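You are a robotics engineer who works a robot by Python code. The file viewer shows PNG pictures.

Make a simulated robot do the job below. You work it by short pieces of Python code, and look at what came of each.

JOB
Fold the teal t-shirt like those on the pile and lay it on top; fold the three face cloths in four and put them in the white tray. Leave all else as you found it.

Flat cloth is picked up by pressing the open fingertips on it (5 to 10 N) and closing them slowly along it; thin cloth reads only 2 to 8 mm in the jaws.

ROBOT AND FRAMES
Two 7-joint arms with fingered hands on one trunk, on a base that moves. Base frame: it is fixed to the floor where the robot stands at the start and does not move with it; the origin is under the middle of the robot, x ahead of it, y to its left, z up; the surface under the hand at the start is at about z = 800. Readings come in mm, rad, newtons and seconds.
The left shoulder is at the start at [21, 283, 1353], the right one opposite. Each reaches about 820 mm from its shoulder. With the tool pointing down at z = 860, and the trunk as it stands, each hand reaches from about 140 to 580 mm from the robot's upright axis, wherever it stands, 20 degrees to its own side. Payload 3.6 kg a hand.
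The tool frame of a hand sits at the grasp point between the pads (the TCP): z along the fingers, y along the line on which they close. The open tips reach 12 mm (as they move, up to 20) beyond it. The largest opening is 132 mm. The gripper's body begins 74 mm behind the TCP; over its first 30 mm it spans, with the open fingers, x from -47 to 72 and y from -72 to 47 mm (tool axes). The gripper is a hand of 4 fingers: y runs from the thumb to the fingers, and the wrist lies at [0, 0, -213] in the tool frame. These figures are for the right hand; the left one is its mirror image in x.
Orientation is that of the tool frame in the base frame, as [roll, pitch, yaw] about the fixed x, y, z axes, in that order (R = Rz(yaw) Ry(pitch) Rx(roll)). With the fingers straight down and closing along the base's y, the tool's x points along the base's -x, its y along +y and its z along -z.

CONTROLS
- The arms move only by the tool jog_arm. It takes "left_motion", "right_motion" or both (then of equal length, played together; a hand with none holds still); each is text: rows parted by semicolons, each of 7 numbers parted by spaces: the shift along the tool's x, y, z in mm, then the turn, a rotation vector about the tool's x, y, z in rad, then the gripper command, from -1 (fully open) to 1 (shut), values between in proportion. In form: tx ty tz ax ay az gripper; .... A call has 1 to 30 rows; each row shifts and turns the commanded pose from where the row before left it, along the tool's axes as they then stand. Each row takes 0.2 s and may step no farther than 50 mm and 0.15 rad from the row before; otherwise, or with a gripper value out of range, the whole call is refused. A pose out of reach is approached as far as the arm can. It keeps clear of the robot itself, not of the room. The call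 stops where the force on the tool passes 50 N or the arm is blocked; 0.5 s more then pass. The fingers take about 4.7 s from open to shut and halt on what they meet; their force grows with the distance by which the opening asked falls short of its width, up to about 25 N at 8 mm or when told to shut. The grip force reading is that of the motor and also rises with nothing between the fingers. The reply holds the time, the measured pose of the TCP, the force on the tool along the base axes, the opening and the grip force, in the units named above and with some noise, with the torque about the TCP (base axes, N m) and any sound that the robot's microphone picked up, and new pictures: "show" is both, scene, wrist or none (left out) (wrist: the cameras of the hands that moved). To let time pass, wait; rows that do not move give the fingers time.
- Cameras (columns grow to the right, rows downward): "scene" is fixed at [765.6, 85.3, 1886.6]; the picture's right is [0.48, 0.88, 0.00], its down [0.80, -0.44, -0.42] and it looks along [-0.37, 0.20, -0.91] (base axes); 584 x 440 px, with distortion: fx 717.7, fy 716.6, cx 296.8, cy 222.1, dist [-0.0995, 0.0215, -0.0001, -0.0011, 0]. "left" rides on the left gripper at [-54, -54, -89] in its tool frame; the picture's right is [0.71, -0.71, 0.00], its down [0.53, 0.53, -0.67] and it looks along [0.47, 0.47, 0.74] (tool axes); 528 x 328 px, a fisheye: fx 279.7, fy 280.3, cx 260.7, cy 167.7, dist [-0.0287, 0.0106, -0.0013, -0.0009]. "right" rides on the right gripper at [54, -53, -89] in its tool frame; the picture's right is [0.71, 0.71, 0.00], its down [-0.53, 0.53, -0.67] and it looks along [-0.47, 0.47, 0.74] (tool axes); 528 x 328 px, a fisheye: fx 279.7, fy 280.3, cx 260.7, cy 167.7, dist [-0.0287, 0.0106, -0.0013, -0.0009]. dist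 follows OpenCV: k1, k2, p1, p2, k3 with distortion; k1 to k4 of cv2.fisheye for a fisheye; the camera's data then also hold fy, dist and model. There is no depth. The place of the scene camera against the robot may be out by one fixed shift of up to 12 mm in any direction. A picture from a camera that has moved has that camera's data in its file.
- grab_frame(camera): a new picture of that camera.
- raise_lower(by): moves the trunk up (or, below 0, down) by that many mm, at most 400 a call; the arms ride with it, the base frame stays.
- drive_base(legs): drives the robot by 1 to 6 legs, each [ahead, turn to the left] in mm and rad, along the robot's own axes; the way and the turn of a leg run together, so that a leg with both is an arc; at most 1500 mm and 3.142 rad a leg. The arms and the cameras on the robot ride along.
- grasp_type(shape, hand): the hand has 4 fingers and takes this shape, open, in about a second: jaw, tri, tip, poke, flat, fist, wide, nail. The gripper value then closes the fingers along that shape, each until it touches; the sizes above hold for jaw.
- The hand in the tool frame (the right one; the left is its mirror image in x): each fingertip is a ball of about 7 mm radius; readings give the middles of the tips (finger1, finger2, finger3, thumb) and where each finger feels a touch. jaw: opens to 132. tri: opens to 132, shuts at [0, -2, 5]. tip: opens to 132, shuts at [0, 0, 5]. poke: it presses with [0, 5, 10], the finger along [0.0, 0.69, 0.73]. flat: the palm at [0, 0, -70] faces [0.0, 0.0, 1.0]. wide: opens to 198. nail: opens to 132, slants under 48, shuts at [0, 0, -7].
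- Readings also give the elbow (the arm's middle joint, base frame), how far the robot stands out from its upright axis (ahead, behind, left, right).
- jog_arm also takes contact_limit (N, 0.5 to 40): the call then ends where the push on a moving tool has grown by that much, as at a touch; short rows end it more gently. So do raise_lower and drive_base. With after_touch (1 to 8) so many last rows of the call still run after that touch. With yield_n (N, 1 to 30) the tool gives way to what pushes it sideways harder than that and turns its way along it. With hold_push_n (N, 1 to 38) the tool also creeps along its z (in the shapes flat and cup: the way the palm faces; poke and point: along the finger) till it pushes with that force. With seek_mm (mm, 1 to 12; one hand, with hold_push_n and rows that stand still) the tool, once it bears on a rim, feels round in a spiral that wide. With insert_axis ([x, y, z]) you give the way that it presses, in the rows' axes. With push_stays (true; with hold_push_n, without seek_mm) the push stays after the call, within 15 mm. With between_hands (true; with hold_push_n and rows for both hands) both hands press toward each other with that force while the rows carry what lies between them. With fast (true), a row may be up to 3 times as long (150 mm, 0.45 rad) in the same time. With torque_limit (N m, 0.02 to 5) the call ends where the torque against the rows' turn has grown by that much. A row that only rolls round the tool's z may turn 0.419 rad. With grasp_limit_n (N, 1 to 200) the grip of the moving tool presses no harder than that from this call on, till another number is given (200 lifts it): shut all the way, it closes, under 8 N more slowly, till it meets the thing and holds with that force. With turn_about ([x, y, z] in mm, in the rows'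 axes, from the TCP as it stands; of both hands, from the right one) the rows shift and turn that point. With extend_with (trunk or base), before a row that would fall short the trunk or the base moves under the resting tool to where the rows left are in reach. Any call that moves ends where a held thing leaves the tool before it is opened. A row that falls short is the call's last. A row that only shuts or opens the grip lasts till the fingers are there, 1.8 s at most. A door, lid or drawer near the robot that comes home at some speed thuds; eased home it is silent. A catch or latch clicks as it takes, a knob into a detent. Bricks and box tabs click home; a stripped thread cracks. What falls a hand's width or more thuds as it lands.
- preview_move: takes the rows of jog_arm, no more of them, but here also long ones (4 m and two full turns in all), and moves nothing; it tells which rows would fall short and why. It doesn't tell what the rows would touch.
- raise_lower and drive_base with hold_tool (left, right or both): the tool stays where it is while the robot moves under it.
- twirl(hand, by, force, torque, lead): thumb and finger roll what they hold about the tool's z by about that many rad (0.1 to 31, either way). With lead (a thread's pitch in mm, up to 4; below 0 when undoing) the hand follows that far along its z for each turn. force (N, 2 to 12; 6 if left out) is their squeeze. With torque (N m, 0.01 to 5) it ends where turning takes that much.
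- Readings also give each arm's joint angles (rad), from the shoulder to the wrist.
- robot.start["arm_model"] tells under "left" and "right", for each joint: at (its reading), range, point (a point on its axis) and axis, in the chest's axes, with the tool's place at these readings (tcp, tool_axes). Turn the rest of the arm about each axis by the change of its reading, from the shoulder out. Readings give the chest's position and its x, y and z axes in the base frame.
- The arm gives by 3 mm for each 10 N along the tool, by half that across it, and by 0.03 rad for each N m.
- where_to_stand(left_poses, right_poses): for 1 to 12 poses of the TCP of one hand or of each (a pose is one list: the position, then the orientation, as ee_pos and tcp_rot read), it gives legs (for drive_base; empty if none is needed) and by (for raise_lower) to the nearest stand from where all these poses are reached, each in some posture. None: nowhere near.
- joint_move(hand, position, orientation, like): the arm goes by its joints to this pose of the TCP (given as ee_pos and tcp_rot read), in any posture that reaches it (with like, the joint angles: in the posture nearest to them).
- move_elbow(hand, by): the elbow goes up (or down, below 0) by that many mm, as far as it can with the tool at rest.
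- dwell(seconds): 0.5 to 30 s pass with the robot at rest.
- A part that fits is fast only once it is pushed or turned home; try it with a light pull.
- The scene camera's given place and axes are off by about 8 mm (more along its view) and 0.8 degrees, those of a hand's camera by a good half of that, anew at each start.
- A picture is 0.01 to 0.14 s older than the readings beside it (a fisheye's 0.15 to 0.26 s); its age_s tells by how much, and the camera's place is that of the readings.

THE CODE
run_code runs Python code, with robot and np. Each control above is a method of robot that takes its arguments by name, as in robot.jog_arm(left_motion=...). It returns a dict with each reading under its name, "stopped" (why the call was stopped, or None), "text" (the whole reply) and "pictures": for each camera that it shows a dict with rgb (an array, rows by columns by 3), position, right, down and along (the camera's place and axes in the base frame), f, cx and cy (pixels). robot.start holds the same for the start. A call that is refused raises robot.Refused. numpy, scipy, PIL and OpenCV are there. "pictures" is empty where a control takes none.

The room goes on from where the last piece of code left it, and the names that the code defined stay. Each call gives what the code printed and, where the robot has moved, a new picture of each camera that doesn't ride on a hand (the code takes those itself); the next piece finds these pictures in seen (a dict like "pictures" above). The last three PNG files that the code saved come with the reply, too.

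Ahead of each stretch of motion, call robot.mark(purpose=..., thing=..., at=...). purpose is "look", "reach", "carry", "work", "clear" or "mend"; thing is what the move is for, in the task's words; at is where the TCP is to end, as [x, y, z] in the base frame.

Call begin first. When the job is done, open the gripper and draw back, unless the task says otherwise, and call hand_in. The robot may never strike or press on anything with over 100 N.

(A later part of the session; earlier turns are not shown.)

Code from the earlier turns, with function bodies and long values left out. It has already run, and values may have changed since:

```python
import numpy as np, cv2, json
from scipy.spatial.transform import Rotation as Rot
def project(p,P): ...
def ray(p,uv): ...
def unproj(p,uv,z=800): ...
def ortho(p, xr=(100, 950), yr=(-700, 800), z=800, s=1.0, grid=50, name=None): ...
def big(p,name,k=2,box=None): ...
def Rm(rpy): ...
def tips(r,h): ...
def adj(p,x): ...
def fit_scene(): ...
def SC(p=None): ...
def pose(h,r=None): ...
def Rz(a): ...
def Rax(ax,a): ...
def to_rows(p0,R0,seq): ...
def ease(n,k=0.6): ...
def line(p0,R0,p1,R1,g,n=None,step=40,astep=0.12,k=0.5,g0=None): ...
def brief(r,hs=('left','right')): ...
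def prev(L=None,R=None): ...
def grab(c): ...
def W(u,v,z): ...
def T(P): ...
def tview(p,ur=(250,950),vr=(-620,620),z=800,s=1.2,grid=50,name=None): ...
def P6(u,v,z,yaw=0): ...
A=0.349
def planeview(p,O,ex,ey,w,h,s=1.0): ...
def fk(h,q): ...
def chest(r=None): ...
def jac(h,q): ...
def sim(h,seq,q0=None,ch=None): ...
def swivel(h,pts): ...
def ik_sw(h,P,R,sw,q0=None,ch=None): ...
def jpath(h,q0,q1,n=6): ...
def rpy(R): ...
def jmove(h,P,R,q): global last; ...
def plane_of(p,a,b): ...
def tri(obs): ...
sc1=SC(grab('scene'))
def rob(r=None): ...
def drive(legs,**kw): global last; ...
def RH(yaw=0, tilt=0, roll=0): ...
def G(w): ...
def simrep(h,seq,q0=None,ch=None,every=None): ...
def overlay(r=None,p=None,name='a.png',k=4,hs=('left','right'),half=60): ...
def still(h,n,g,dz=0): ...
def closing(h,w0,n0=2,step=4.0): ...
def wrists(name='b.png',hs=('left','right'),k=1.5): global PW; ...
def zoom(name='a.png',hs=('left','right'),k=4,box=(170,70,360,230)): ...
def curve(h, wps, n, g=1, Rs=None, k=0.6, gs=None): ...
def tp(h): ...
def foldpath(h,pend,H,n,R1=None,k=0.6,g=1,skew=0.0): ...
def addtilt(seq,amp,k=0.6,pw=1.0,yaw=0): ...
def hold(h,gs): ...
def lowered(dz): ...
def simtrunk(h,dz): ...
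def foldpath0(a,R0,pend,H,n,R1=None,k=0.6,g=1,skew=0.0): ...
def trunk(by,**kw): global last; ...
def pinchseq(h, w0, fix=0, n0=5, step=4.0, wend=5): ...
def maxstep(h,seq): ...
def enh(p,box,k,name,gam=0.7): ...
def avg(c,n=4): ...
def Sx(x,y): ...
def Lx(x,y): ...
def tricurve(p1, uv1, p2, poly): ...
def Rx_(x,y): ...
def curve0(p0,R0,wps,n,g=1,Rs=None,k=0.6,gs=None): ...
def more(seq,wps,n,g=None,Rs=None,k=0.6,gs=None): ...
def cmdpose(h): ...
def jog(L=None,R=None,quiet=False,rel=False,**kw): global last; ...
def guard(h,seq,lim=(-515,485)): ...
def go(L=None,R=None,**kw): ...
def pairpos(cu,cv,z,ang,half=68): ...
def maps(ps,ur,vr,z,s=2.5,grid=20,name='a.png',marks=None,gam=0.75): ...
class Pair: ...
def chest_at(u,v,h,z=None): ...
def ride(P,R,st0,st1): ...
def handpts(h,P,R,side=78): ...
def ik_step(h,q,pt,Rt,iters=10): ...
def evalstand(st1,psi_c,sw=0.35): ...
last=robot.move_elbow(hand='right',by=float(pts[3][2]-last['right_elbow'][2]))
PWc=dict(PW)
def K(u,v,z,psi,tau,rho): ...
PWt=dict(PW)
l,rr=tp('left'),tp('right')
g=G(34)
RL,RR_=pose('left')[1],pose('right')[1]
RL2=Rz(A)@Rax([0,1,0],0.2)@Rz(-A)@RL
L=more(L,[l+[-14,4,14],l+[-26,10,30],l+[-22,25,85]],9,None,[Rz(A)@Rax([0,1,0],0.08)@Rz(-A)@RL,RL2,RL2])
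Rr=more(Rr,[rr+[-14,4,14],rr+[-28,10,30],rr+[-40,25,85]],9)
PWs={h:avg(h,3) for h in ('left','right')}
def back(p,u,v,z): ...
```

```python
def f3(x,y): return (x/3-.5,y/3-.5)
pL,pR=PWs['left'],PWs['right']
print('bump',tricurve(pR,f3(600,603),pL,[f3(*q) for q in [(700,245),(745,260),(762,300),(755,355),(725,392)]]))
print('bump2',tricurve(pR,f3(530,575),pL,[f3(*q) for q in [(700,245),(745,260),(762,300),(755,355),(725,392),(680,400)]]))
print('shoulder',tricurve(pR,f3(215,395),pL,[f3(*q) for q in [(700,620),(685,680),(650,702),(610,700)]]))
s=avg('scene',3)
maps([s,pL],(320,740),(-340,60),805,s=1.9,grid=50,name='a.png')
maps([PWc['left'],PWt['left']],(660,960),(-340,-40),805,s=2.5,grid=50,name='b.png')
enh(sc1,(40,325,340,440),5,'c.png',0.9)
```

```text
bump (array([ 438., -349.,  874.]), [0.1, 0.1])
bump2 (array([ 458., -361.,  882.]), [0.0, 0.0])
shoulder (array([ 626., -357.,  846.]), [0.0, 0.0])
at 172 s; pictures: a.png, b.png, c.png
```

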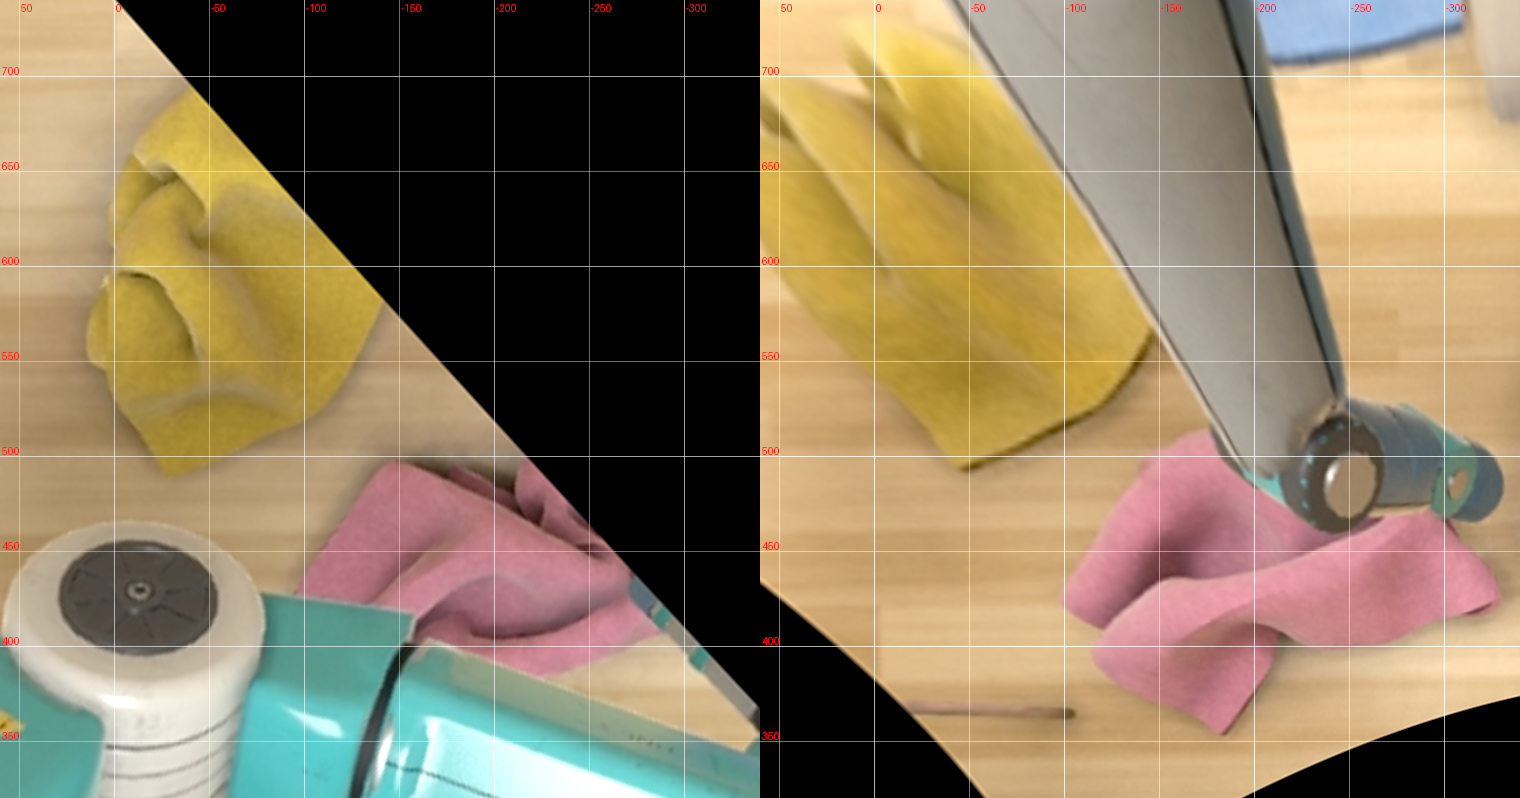

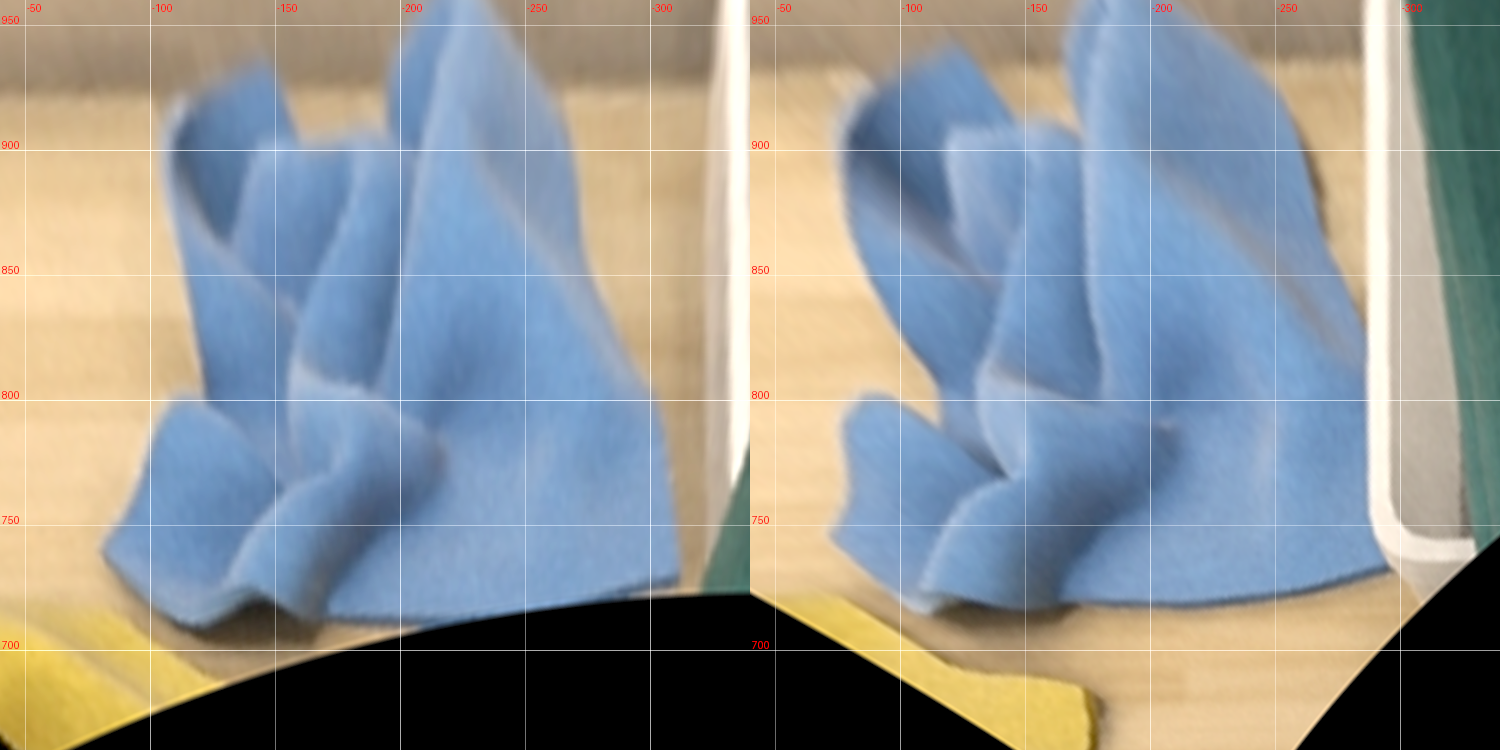

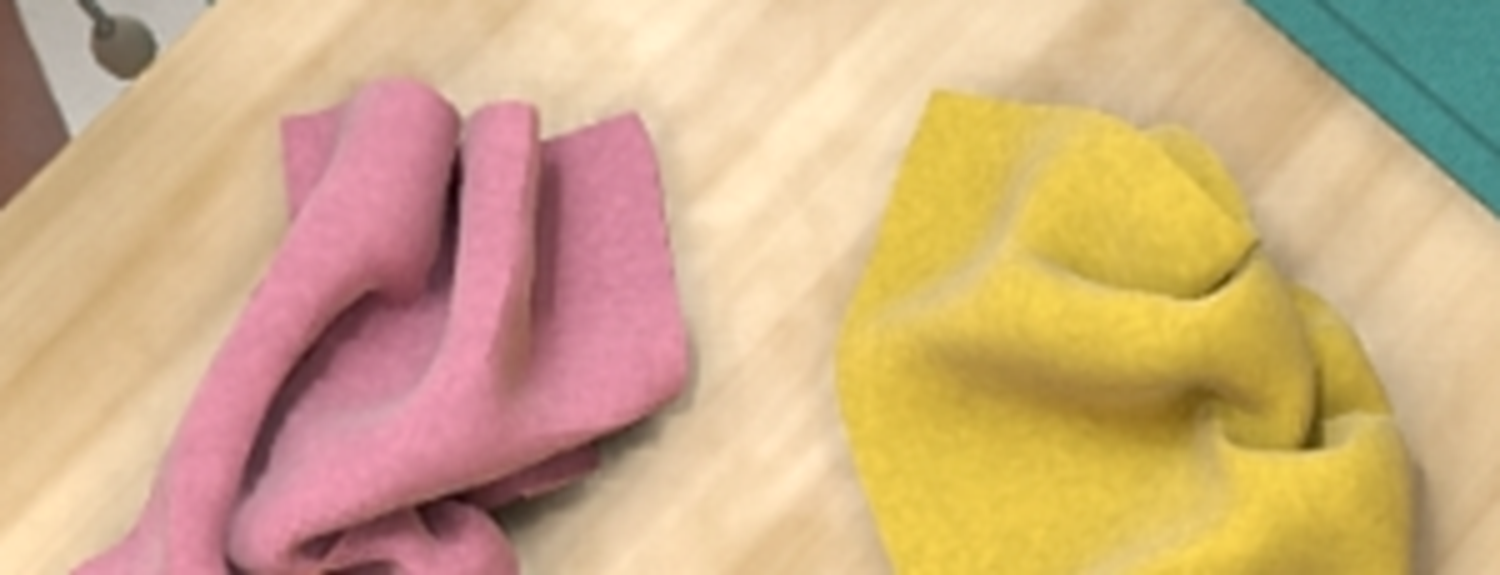

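```python
RL=pose('left')[1]
L=curve('left',[[448,-368,905],[452,-371,861]],8,G(34),[RL,RL])+[(W(452,-371,860),RL,G(34))]
L=more(L,[[452,-371,895],[440,-345,950]],7)
print(prev(L,None)['text'][:150])
robot.mark(purpose='work',thing='teal t-shirt: pat the corner flat',at=[float(x) for x in W(452,-371,860)])
r=go(L,None)
PWs2={h:avg(h,2) for h in ('left','right')}
big(PWs2['left'],'a.png',2.5); big(PWs2['right'],'b.png',2.5)
```

```text
every row is in reach
left fingertips at the last pose, as now bent (base frame): [[508.0, -267.0, 960.0], [556.0, -181.0, 944.0], [556.0, -83.0, 955.
t 175.4 stopped: None
  left [ 440.8 -345.8  949.1] F [ 0.1 -0.  -0.2] open 33.4 gf 0.1 elbow [ 498.  -57. 1136.]
at 175 s; pictures: scene, a.png, b.png
```

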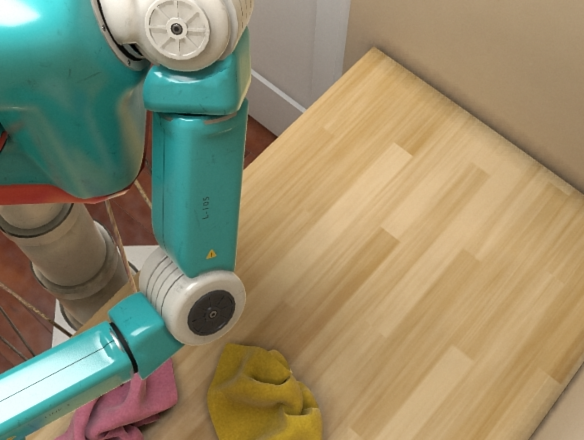

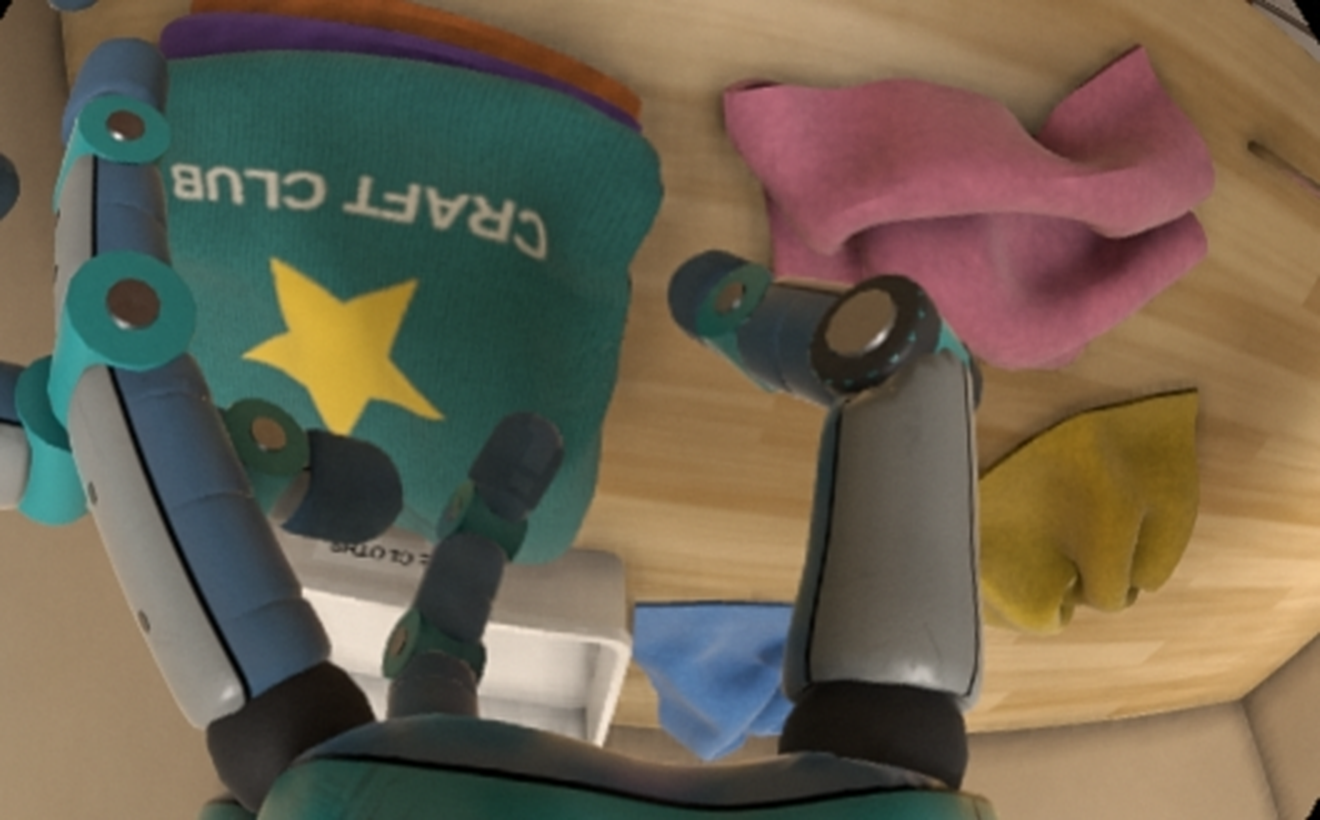

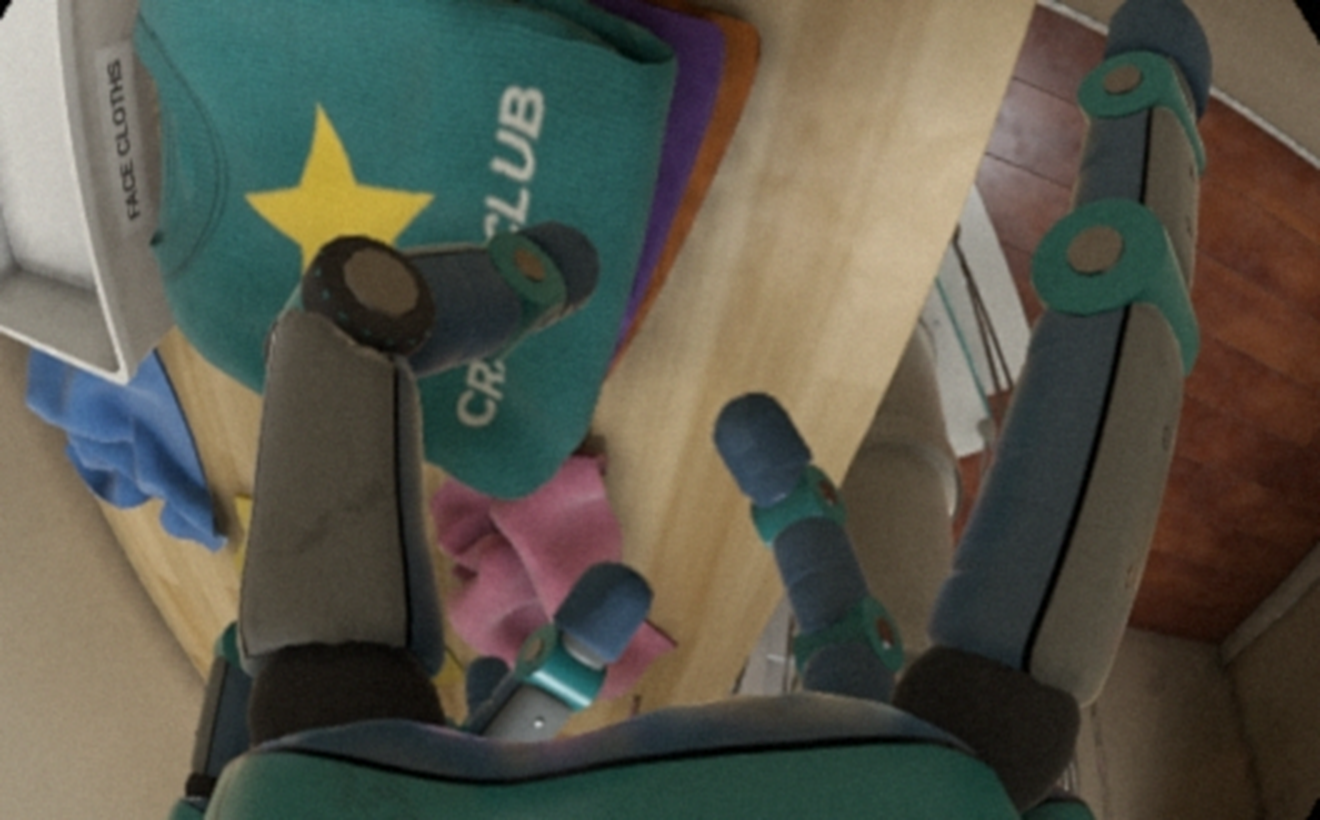

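```python
robot.mark(purpose='reach',thing='yellow face cloth',at=[float(x) for x in W(505,-45,815)])
r=drive([[0,0.12-rob()[2]]])
print(tp('left'),tp('right'),T(r['left_elbow']),T(r['right_elbow']))
s=avg('scene',2); overlay(p=s,name='c.png',k=5,half=70)
PW={h:avg(h,3) for h in ('left','right')}
big(PW['left'],'a.png',2.5); big(PW['right'],'b.png',2.5)
```

```text
t 178.8 stopped: None
  left [529.9, 123.6, 949.8] [3.121, 0.019, 2.242] F [-0.1, 0.1, 0.0] open 33.4 gf 0.1 elbow [270.0, 261.8, 1135.0]
  right [636.5, 36.2, 948.1] [-2.946, 0.101, -0.885] F [-0.3, 0.0, 0.2] open 33.4 gf 0.0 elbow [548.0, -287.2, 1143.9]
  stand u,v,h [ 1.71142e+02 -1.25382e+02  1.24000e-01] chest [205.8, -59.8, 1390.2]
[540.22109453 -65.05489239 949.8       ] [ 610.50757633 -183.63874659  948.1       ] [ 343.24776142  153.68869276 1135.        ] [ 416.75348396 -457.27931684 1143.9       ]
at 179 s; pictures: scene, c.png, a.png, b.png
```

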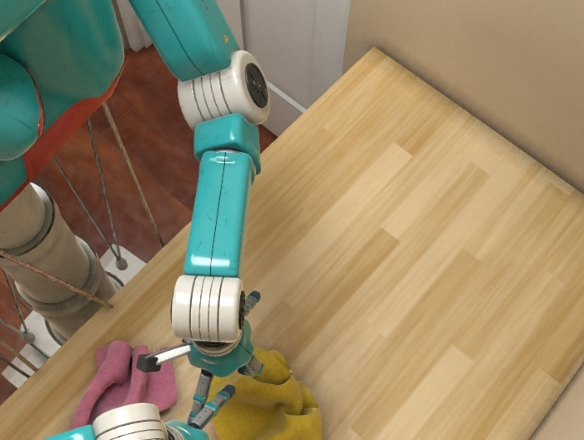

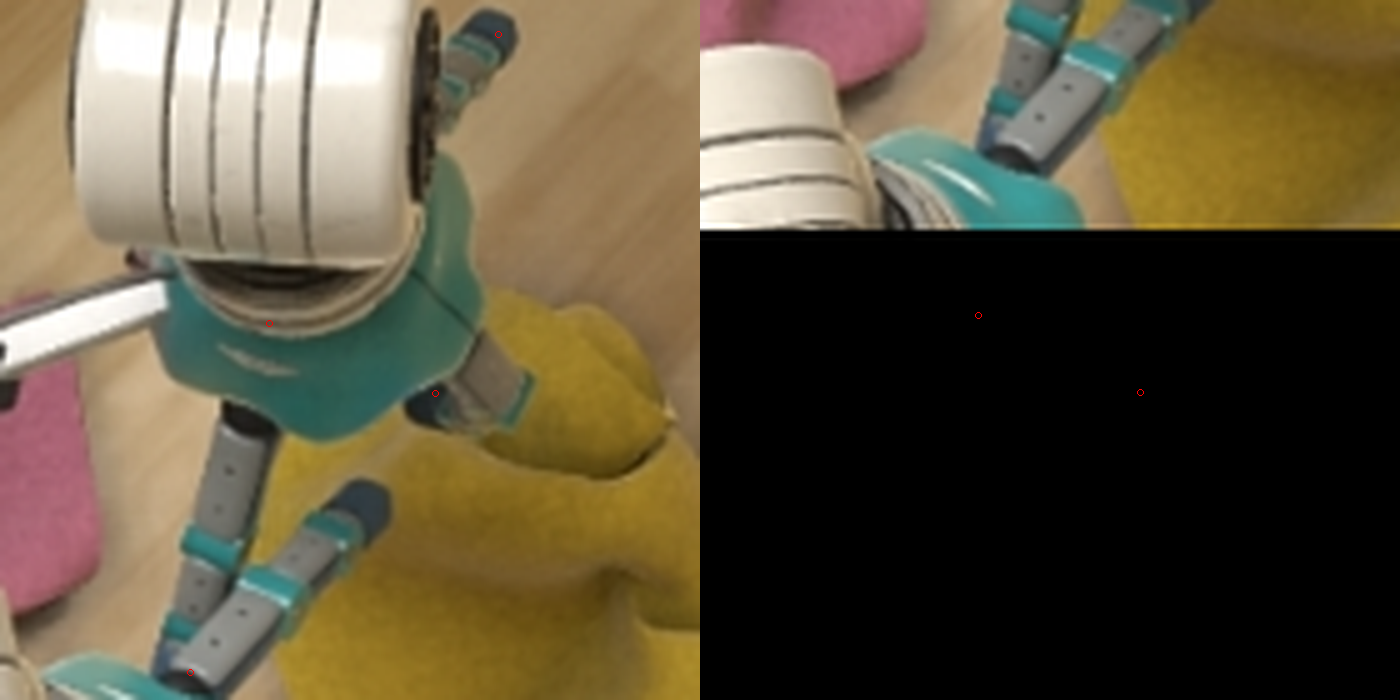

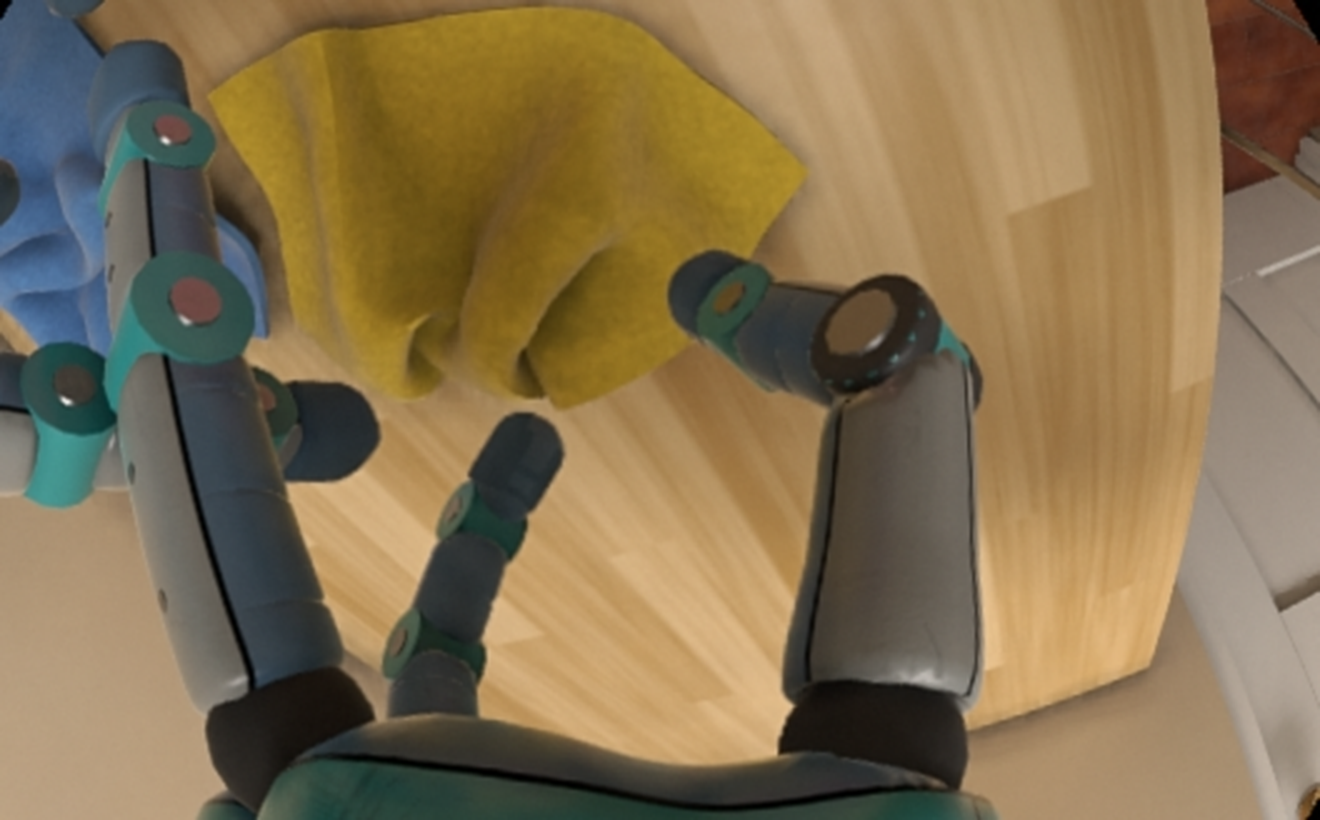

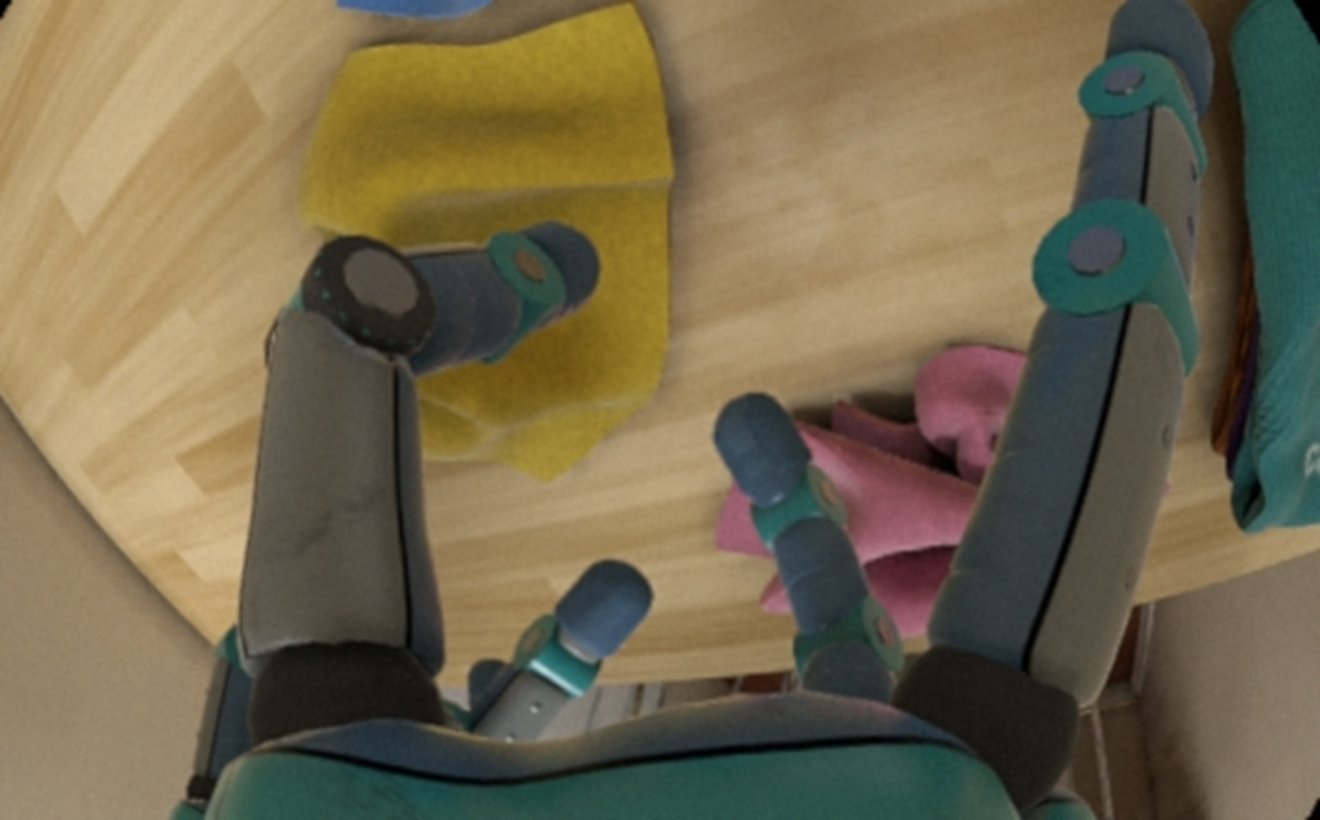

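```python
def f25(x,y): return (x/2.5-.5,y/2.5-.5)
for nm,a,b in [('near corner',(808,173),(548,481)),('far corner',(209,96),(632,2)),('crease',(322,30),(672,178))]:
    X,e=tri([(PW['left'],f25(*a)),(PW['right'],f25(*b))]); print(nm,T(X).round(0),e)
maps([PW['left'],PW['right']],(440,780),(-240,60),803,s=2.5,grid=20,name='a.png')
```

```text
near corner [499. -34. 806.] [2.9, 2.9]
far corner [ 676. -173.  813.] [2.8, 2.8]
crease [ 617. -161.  821.] [2.3, 2.3]
at 179 s; pictures: a.png
```

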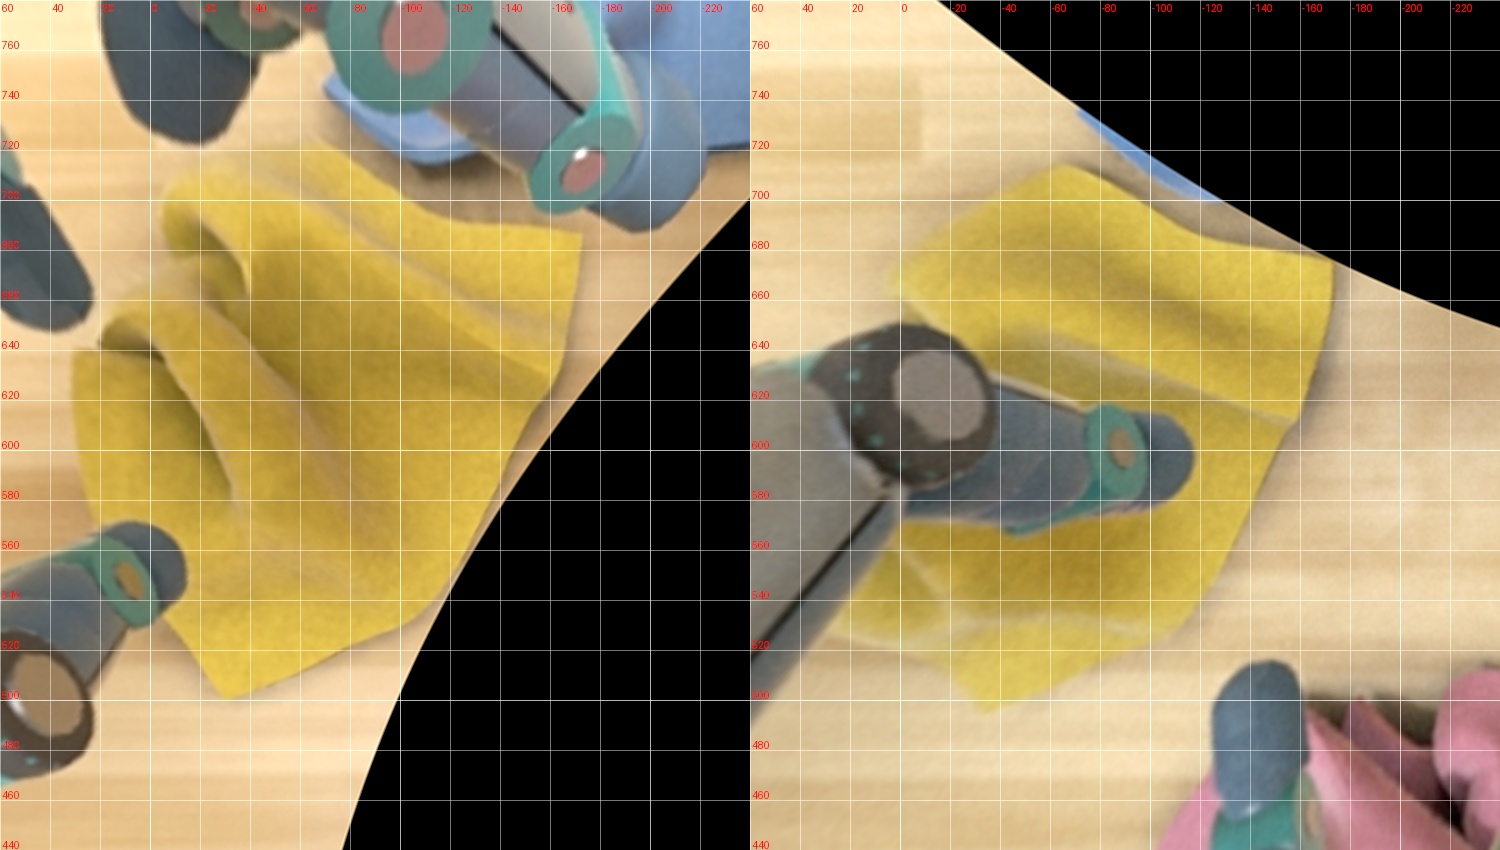

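```python
def yawof(h):
    R=pose(h)[1]; d=T(R[:,1]); return np.arctan2(d[1],d[0])
print(yawof('left'),yawof('right'))
g=G(36)
pL=np.array([511,-48.]); pR=np.array([661,-163.]); YL,YR=0.15,1.27
L=curve('left',[[520,-52,948],[*pL,946]],22,g,[RH(0.25),RH(YL)])
yr0=yawof('right')%(2*np.pi)
Rr=curve('right',[[650,-185,952],[662,-172,950],[*pR,946]],22,g,[RH(yr0-0.35,-0.1),RH(1.9),RH(YR)],k=0.3)
# spread the turn evenly over the rows
R0=pose('right')[1]; w=Rot.from_matrix(R0.T@RH(YR)).as_rotvec(); print(w)
Rr=[(p,R0@Rot.from_rotvec(w*s_).as_matrix(),g) for (p,_,_),s_ in zip(curve('right',[[655,-180,950],[*pR,946]],8)+[(W(*pR,946),0,0)]*14,ease(22,0.5))]
simrep('left',L); simrep('right',Rr); print(maxstep('right',Rr),prev(L,Rr)['text'][:100])
r=go(L,Rr)
trunk(-100)
s=avg('scene',2); PW={h:avg(h,2) for h in ('left','right')}
mk=np.vstack([T(tips(last,h)) for h in ('left','right')]); print(mk.round(0))
maps([PW['left'],PW['right']],(440,780),(-240,60),804,s=2.5,grid=20,name='a.png',marks=mk); wrists()
```

```text
0.32259496537460647 -2.824770356700504
[0.00246862 0.27103034 2.18789673]
left n 22 maxerr 0.0 elbow v 154.0 177.0 z min 1129.0 end elbow [ 332.  177. 1129.] margins [1.67 0.45 1.67 0.94 2.38 0.24 1.79]
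right n 22 maxerr 0.0 elbow v -453.0 -319.0 z min 1144.0 end elbow [ 417. -319. 1152.] margins [1.67 0.3  1.79 0.92 2.3  0.31 0.61]
(np.float64(10.6), np.float64(0.129)) every row is in reach
left fingertips at the last pose, as now bent (base frame): [[542.0, 47.0, 953
t 183.7 stopped: None
  left [511.5 -48.6 946.2] F [ 0.3 -0.2  0. ] open 34.3 gf 0.0 elbow [ 331.  177. 1128.]
  right [ 660.3 -163.   945.1] F [-0.2  0.2  0.3] open 35.0 gf 0.1 elbow [ 417. -321. 1151.]
t 185.4 stopped: None
  left [497.1, 129.5, 846.3] [-3.141, 0.005, 2.074] F [0.1, 0.0, 0.0] open 34.3 gf 0.1 elbow [234.1, 241.1, 1010.9]
  right [677.3, 73.0, 846.4] [-3.141, 0.0, -3.093] F [-0.3, 0.1, -0.2] open 35.0 gf 0.0 elbow [517.1, -169.1, 1054.0]
  chest [206.3, -59.4, 1289.7]
[[ 526. -141.  854.]
 [ 536.  -45.  841.]
 [ 497.   45.  854.]
 [ 486.  -52.  841.]
 [ 571. -135.  855.]
 [ 669. -139.  841.]
 [ 753. -191.  855.]
 [ 654. -187.  840.]]
at 185 s; pictures: scene, a.png, b.png
```

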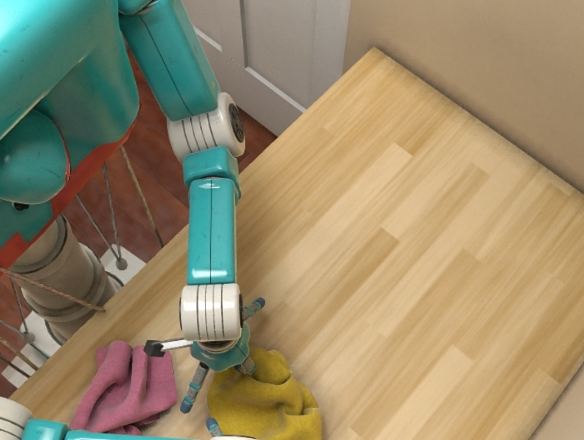

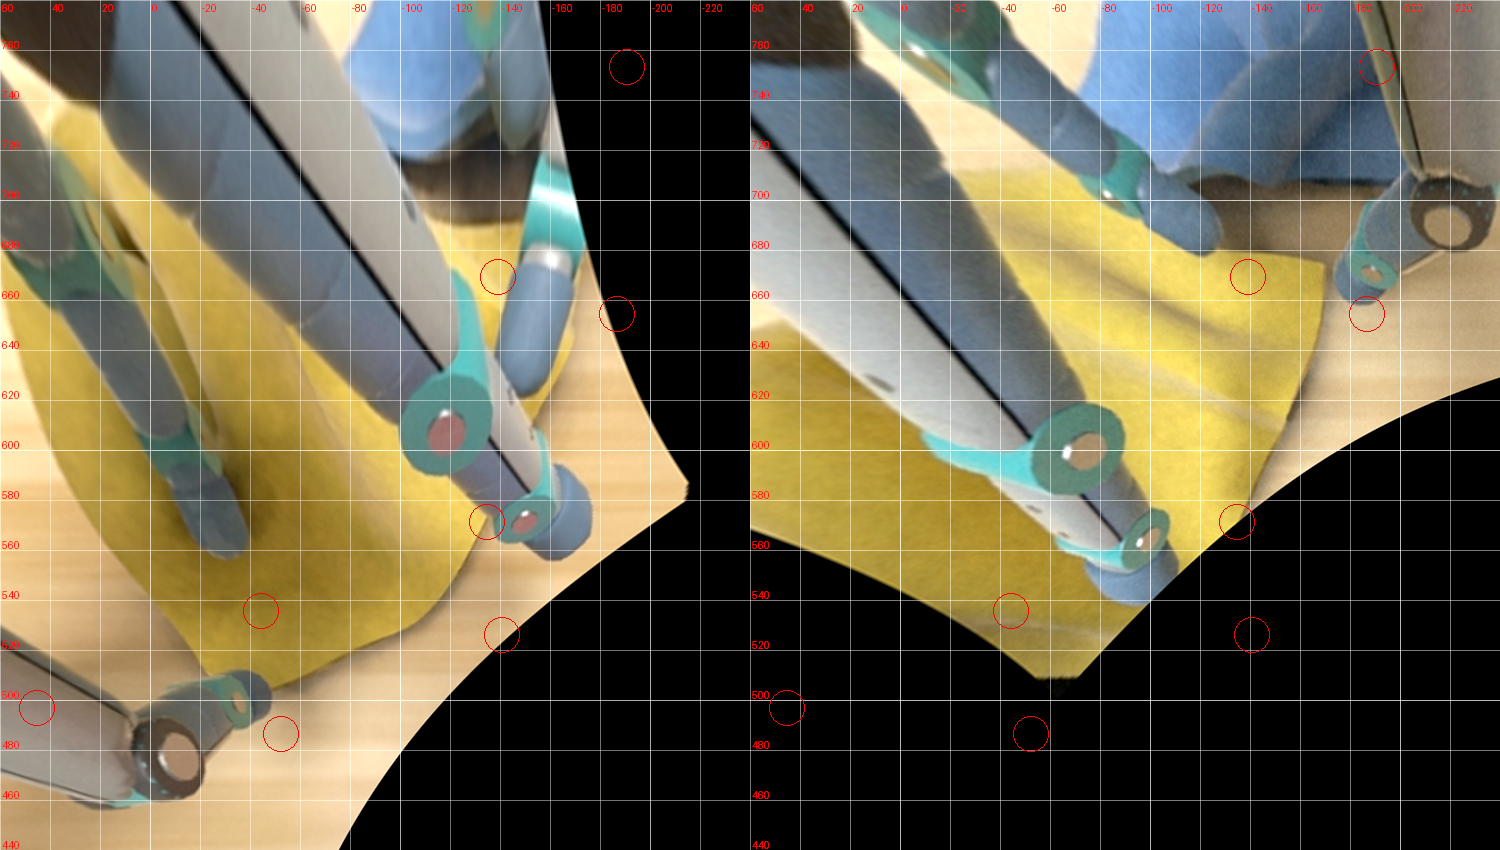

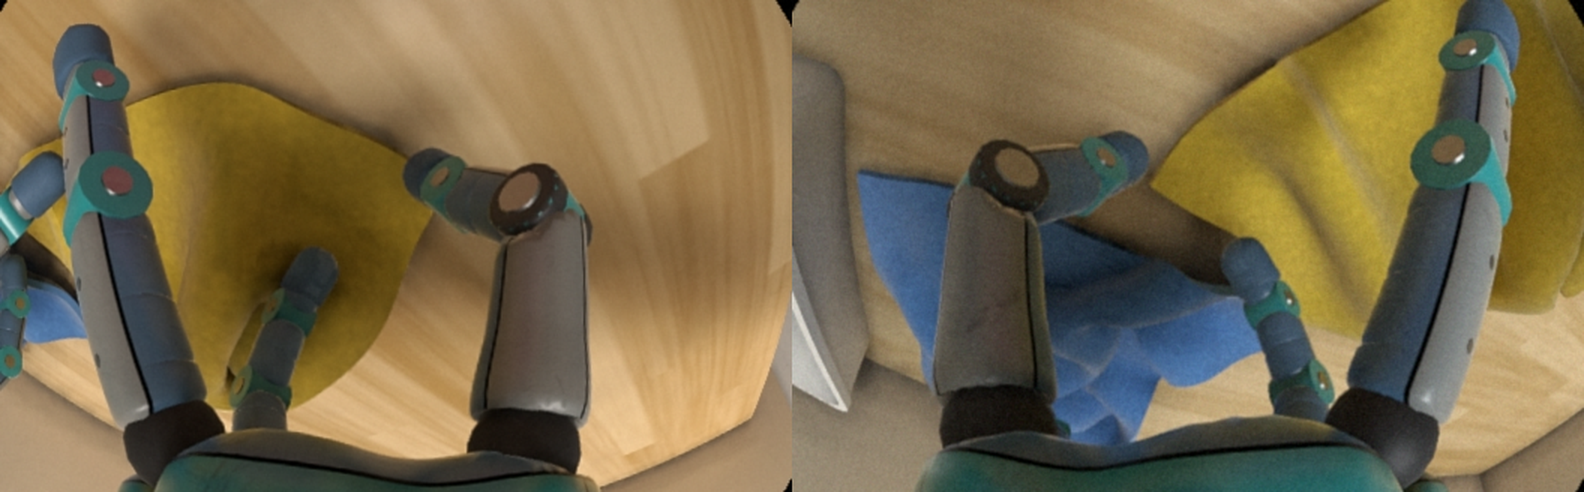

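```python
L=curve('left',[[512,-47,822]],4,g,[RH(YL)]); Rr=curve('right',[[654,-161,822]],4,g,[RH(YR)])
r=go(L,Rr)
r=jog(hold('left',[g]*6),hold('right',[g]*6),hold_push_n=7,rel=True)
for h in ('left','right'): print(r[h+'_fingertips'],r.get(h+'_touch'))
wrists()
```

```text
t 187.4 stopped: None
  left [512.  -46.6 821.3] F [-0.1 -0.2  1.1] open 35.6 gf 0.1 elbow [ 300.  147. 1010.]
  right [ 653.3 -161.3  821.3] F [-0.2 -0.3  0.3] open 35.0 gf 0.0 elbow [ 421. -334. 1049.]
t 189.1 stopped: None
  left [511.8 -47.2 817.2] F [-0.2  0.2  6.3] open 35.0 gf 0.1 elbow [ 297.  147. 1009.]
  right [ 653.7 -160.   816.4] F [-0.2 -0.3  6.3] open 35.6 gf 0.1 elbow [ 421. -333. 1050.]
[[-93.6, 0.1, -7.2], [-0.1, 24.5, 5.5], [94.5, 0.0, -8.0], [-0.5, -23.5, 4.7]] None
[[94.7, 0.1, -9.0], [-0.2, 23.2, 5.0], [-95.9, 0.5, -8.2], [-0.2, -25.0, 6.1]] None
at 189 s; pictures: scene, b.png
```

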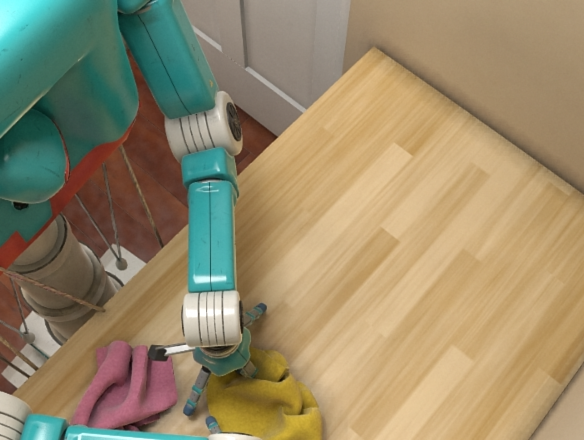

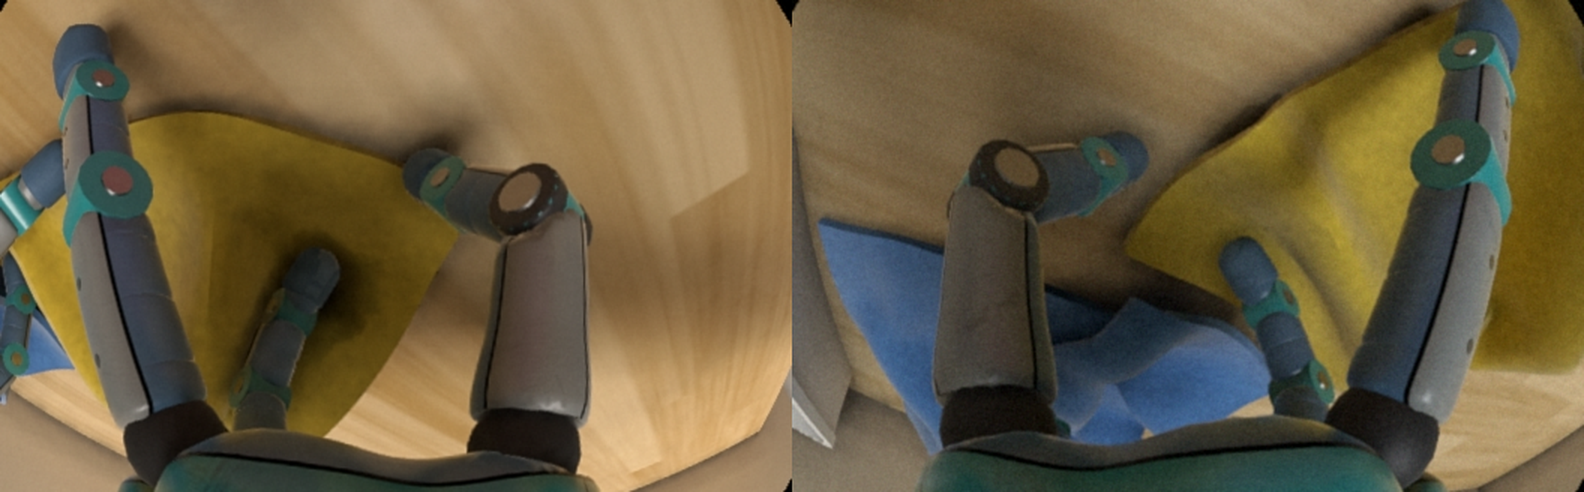

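```python
def pinch2(h,w0,Rt,fix=0,n0=3,step=4.0,wend=0):
    p,R=pose(h); w=Rot.from_matrix(R.T@Rt).as_rotvec(); ws=[w0]*n0+list(np.arange(w0-step,11,-step))+[wend]*3
    y=Rt[:,1].copy(); y[2]=0; y/=np.linalg.norm(y); out=[]
    for i,ww in enumerate(ws):
        out.append((p+y*fix*(w0-max(ww,6))/2,R@Rot.from_rotvec(w*min(1,(i+1)/2)).as_matrix(),G(ww)))
    return out
r=jog(pinch2('left',36,RH(YL,0.1),0.8),pinch2('right',36,RH(YR,0.1),0.8),hold_push_n=7,rel=True)
for h in ('left','right'): print(r[h+'_fingertips'],r.get(h+'_touch'))
wrists(); zoom('c.png')
```

```text
t 192.0 stopped: None
  left [523.6 -45.8 812.9] F [-2.5  0.7  7.2] open 15.2 gf 24.7 elbow [ 295.  150. 1008.]
  right [ 657.  -149.2  814.3] F [-0.5 -1.5  7.1] open 11.4 gf 25.2 elbow [ 415. -336. 1044.]
[[-77.3, -0.2, 3.9], [0.0, 5.9, 0.5], [81.3, 0.1, 1.3], [-0.6, -9.1, 1.6]] None
[[80.9, 0.4, 1.2], [-0.5, 4.4, 0.7], [-84.0, -0.1, -0.4], [-0.1, -9.7, 3.5]] None
at 192 s; pictures: scene, b.png, c.png
```

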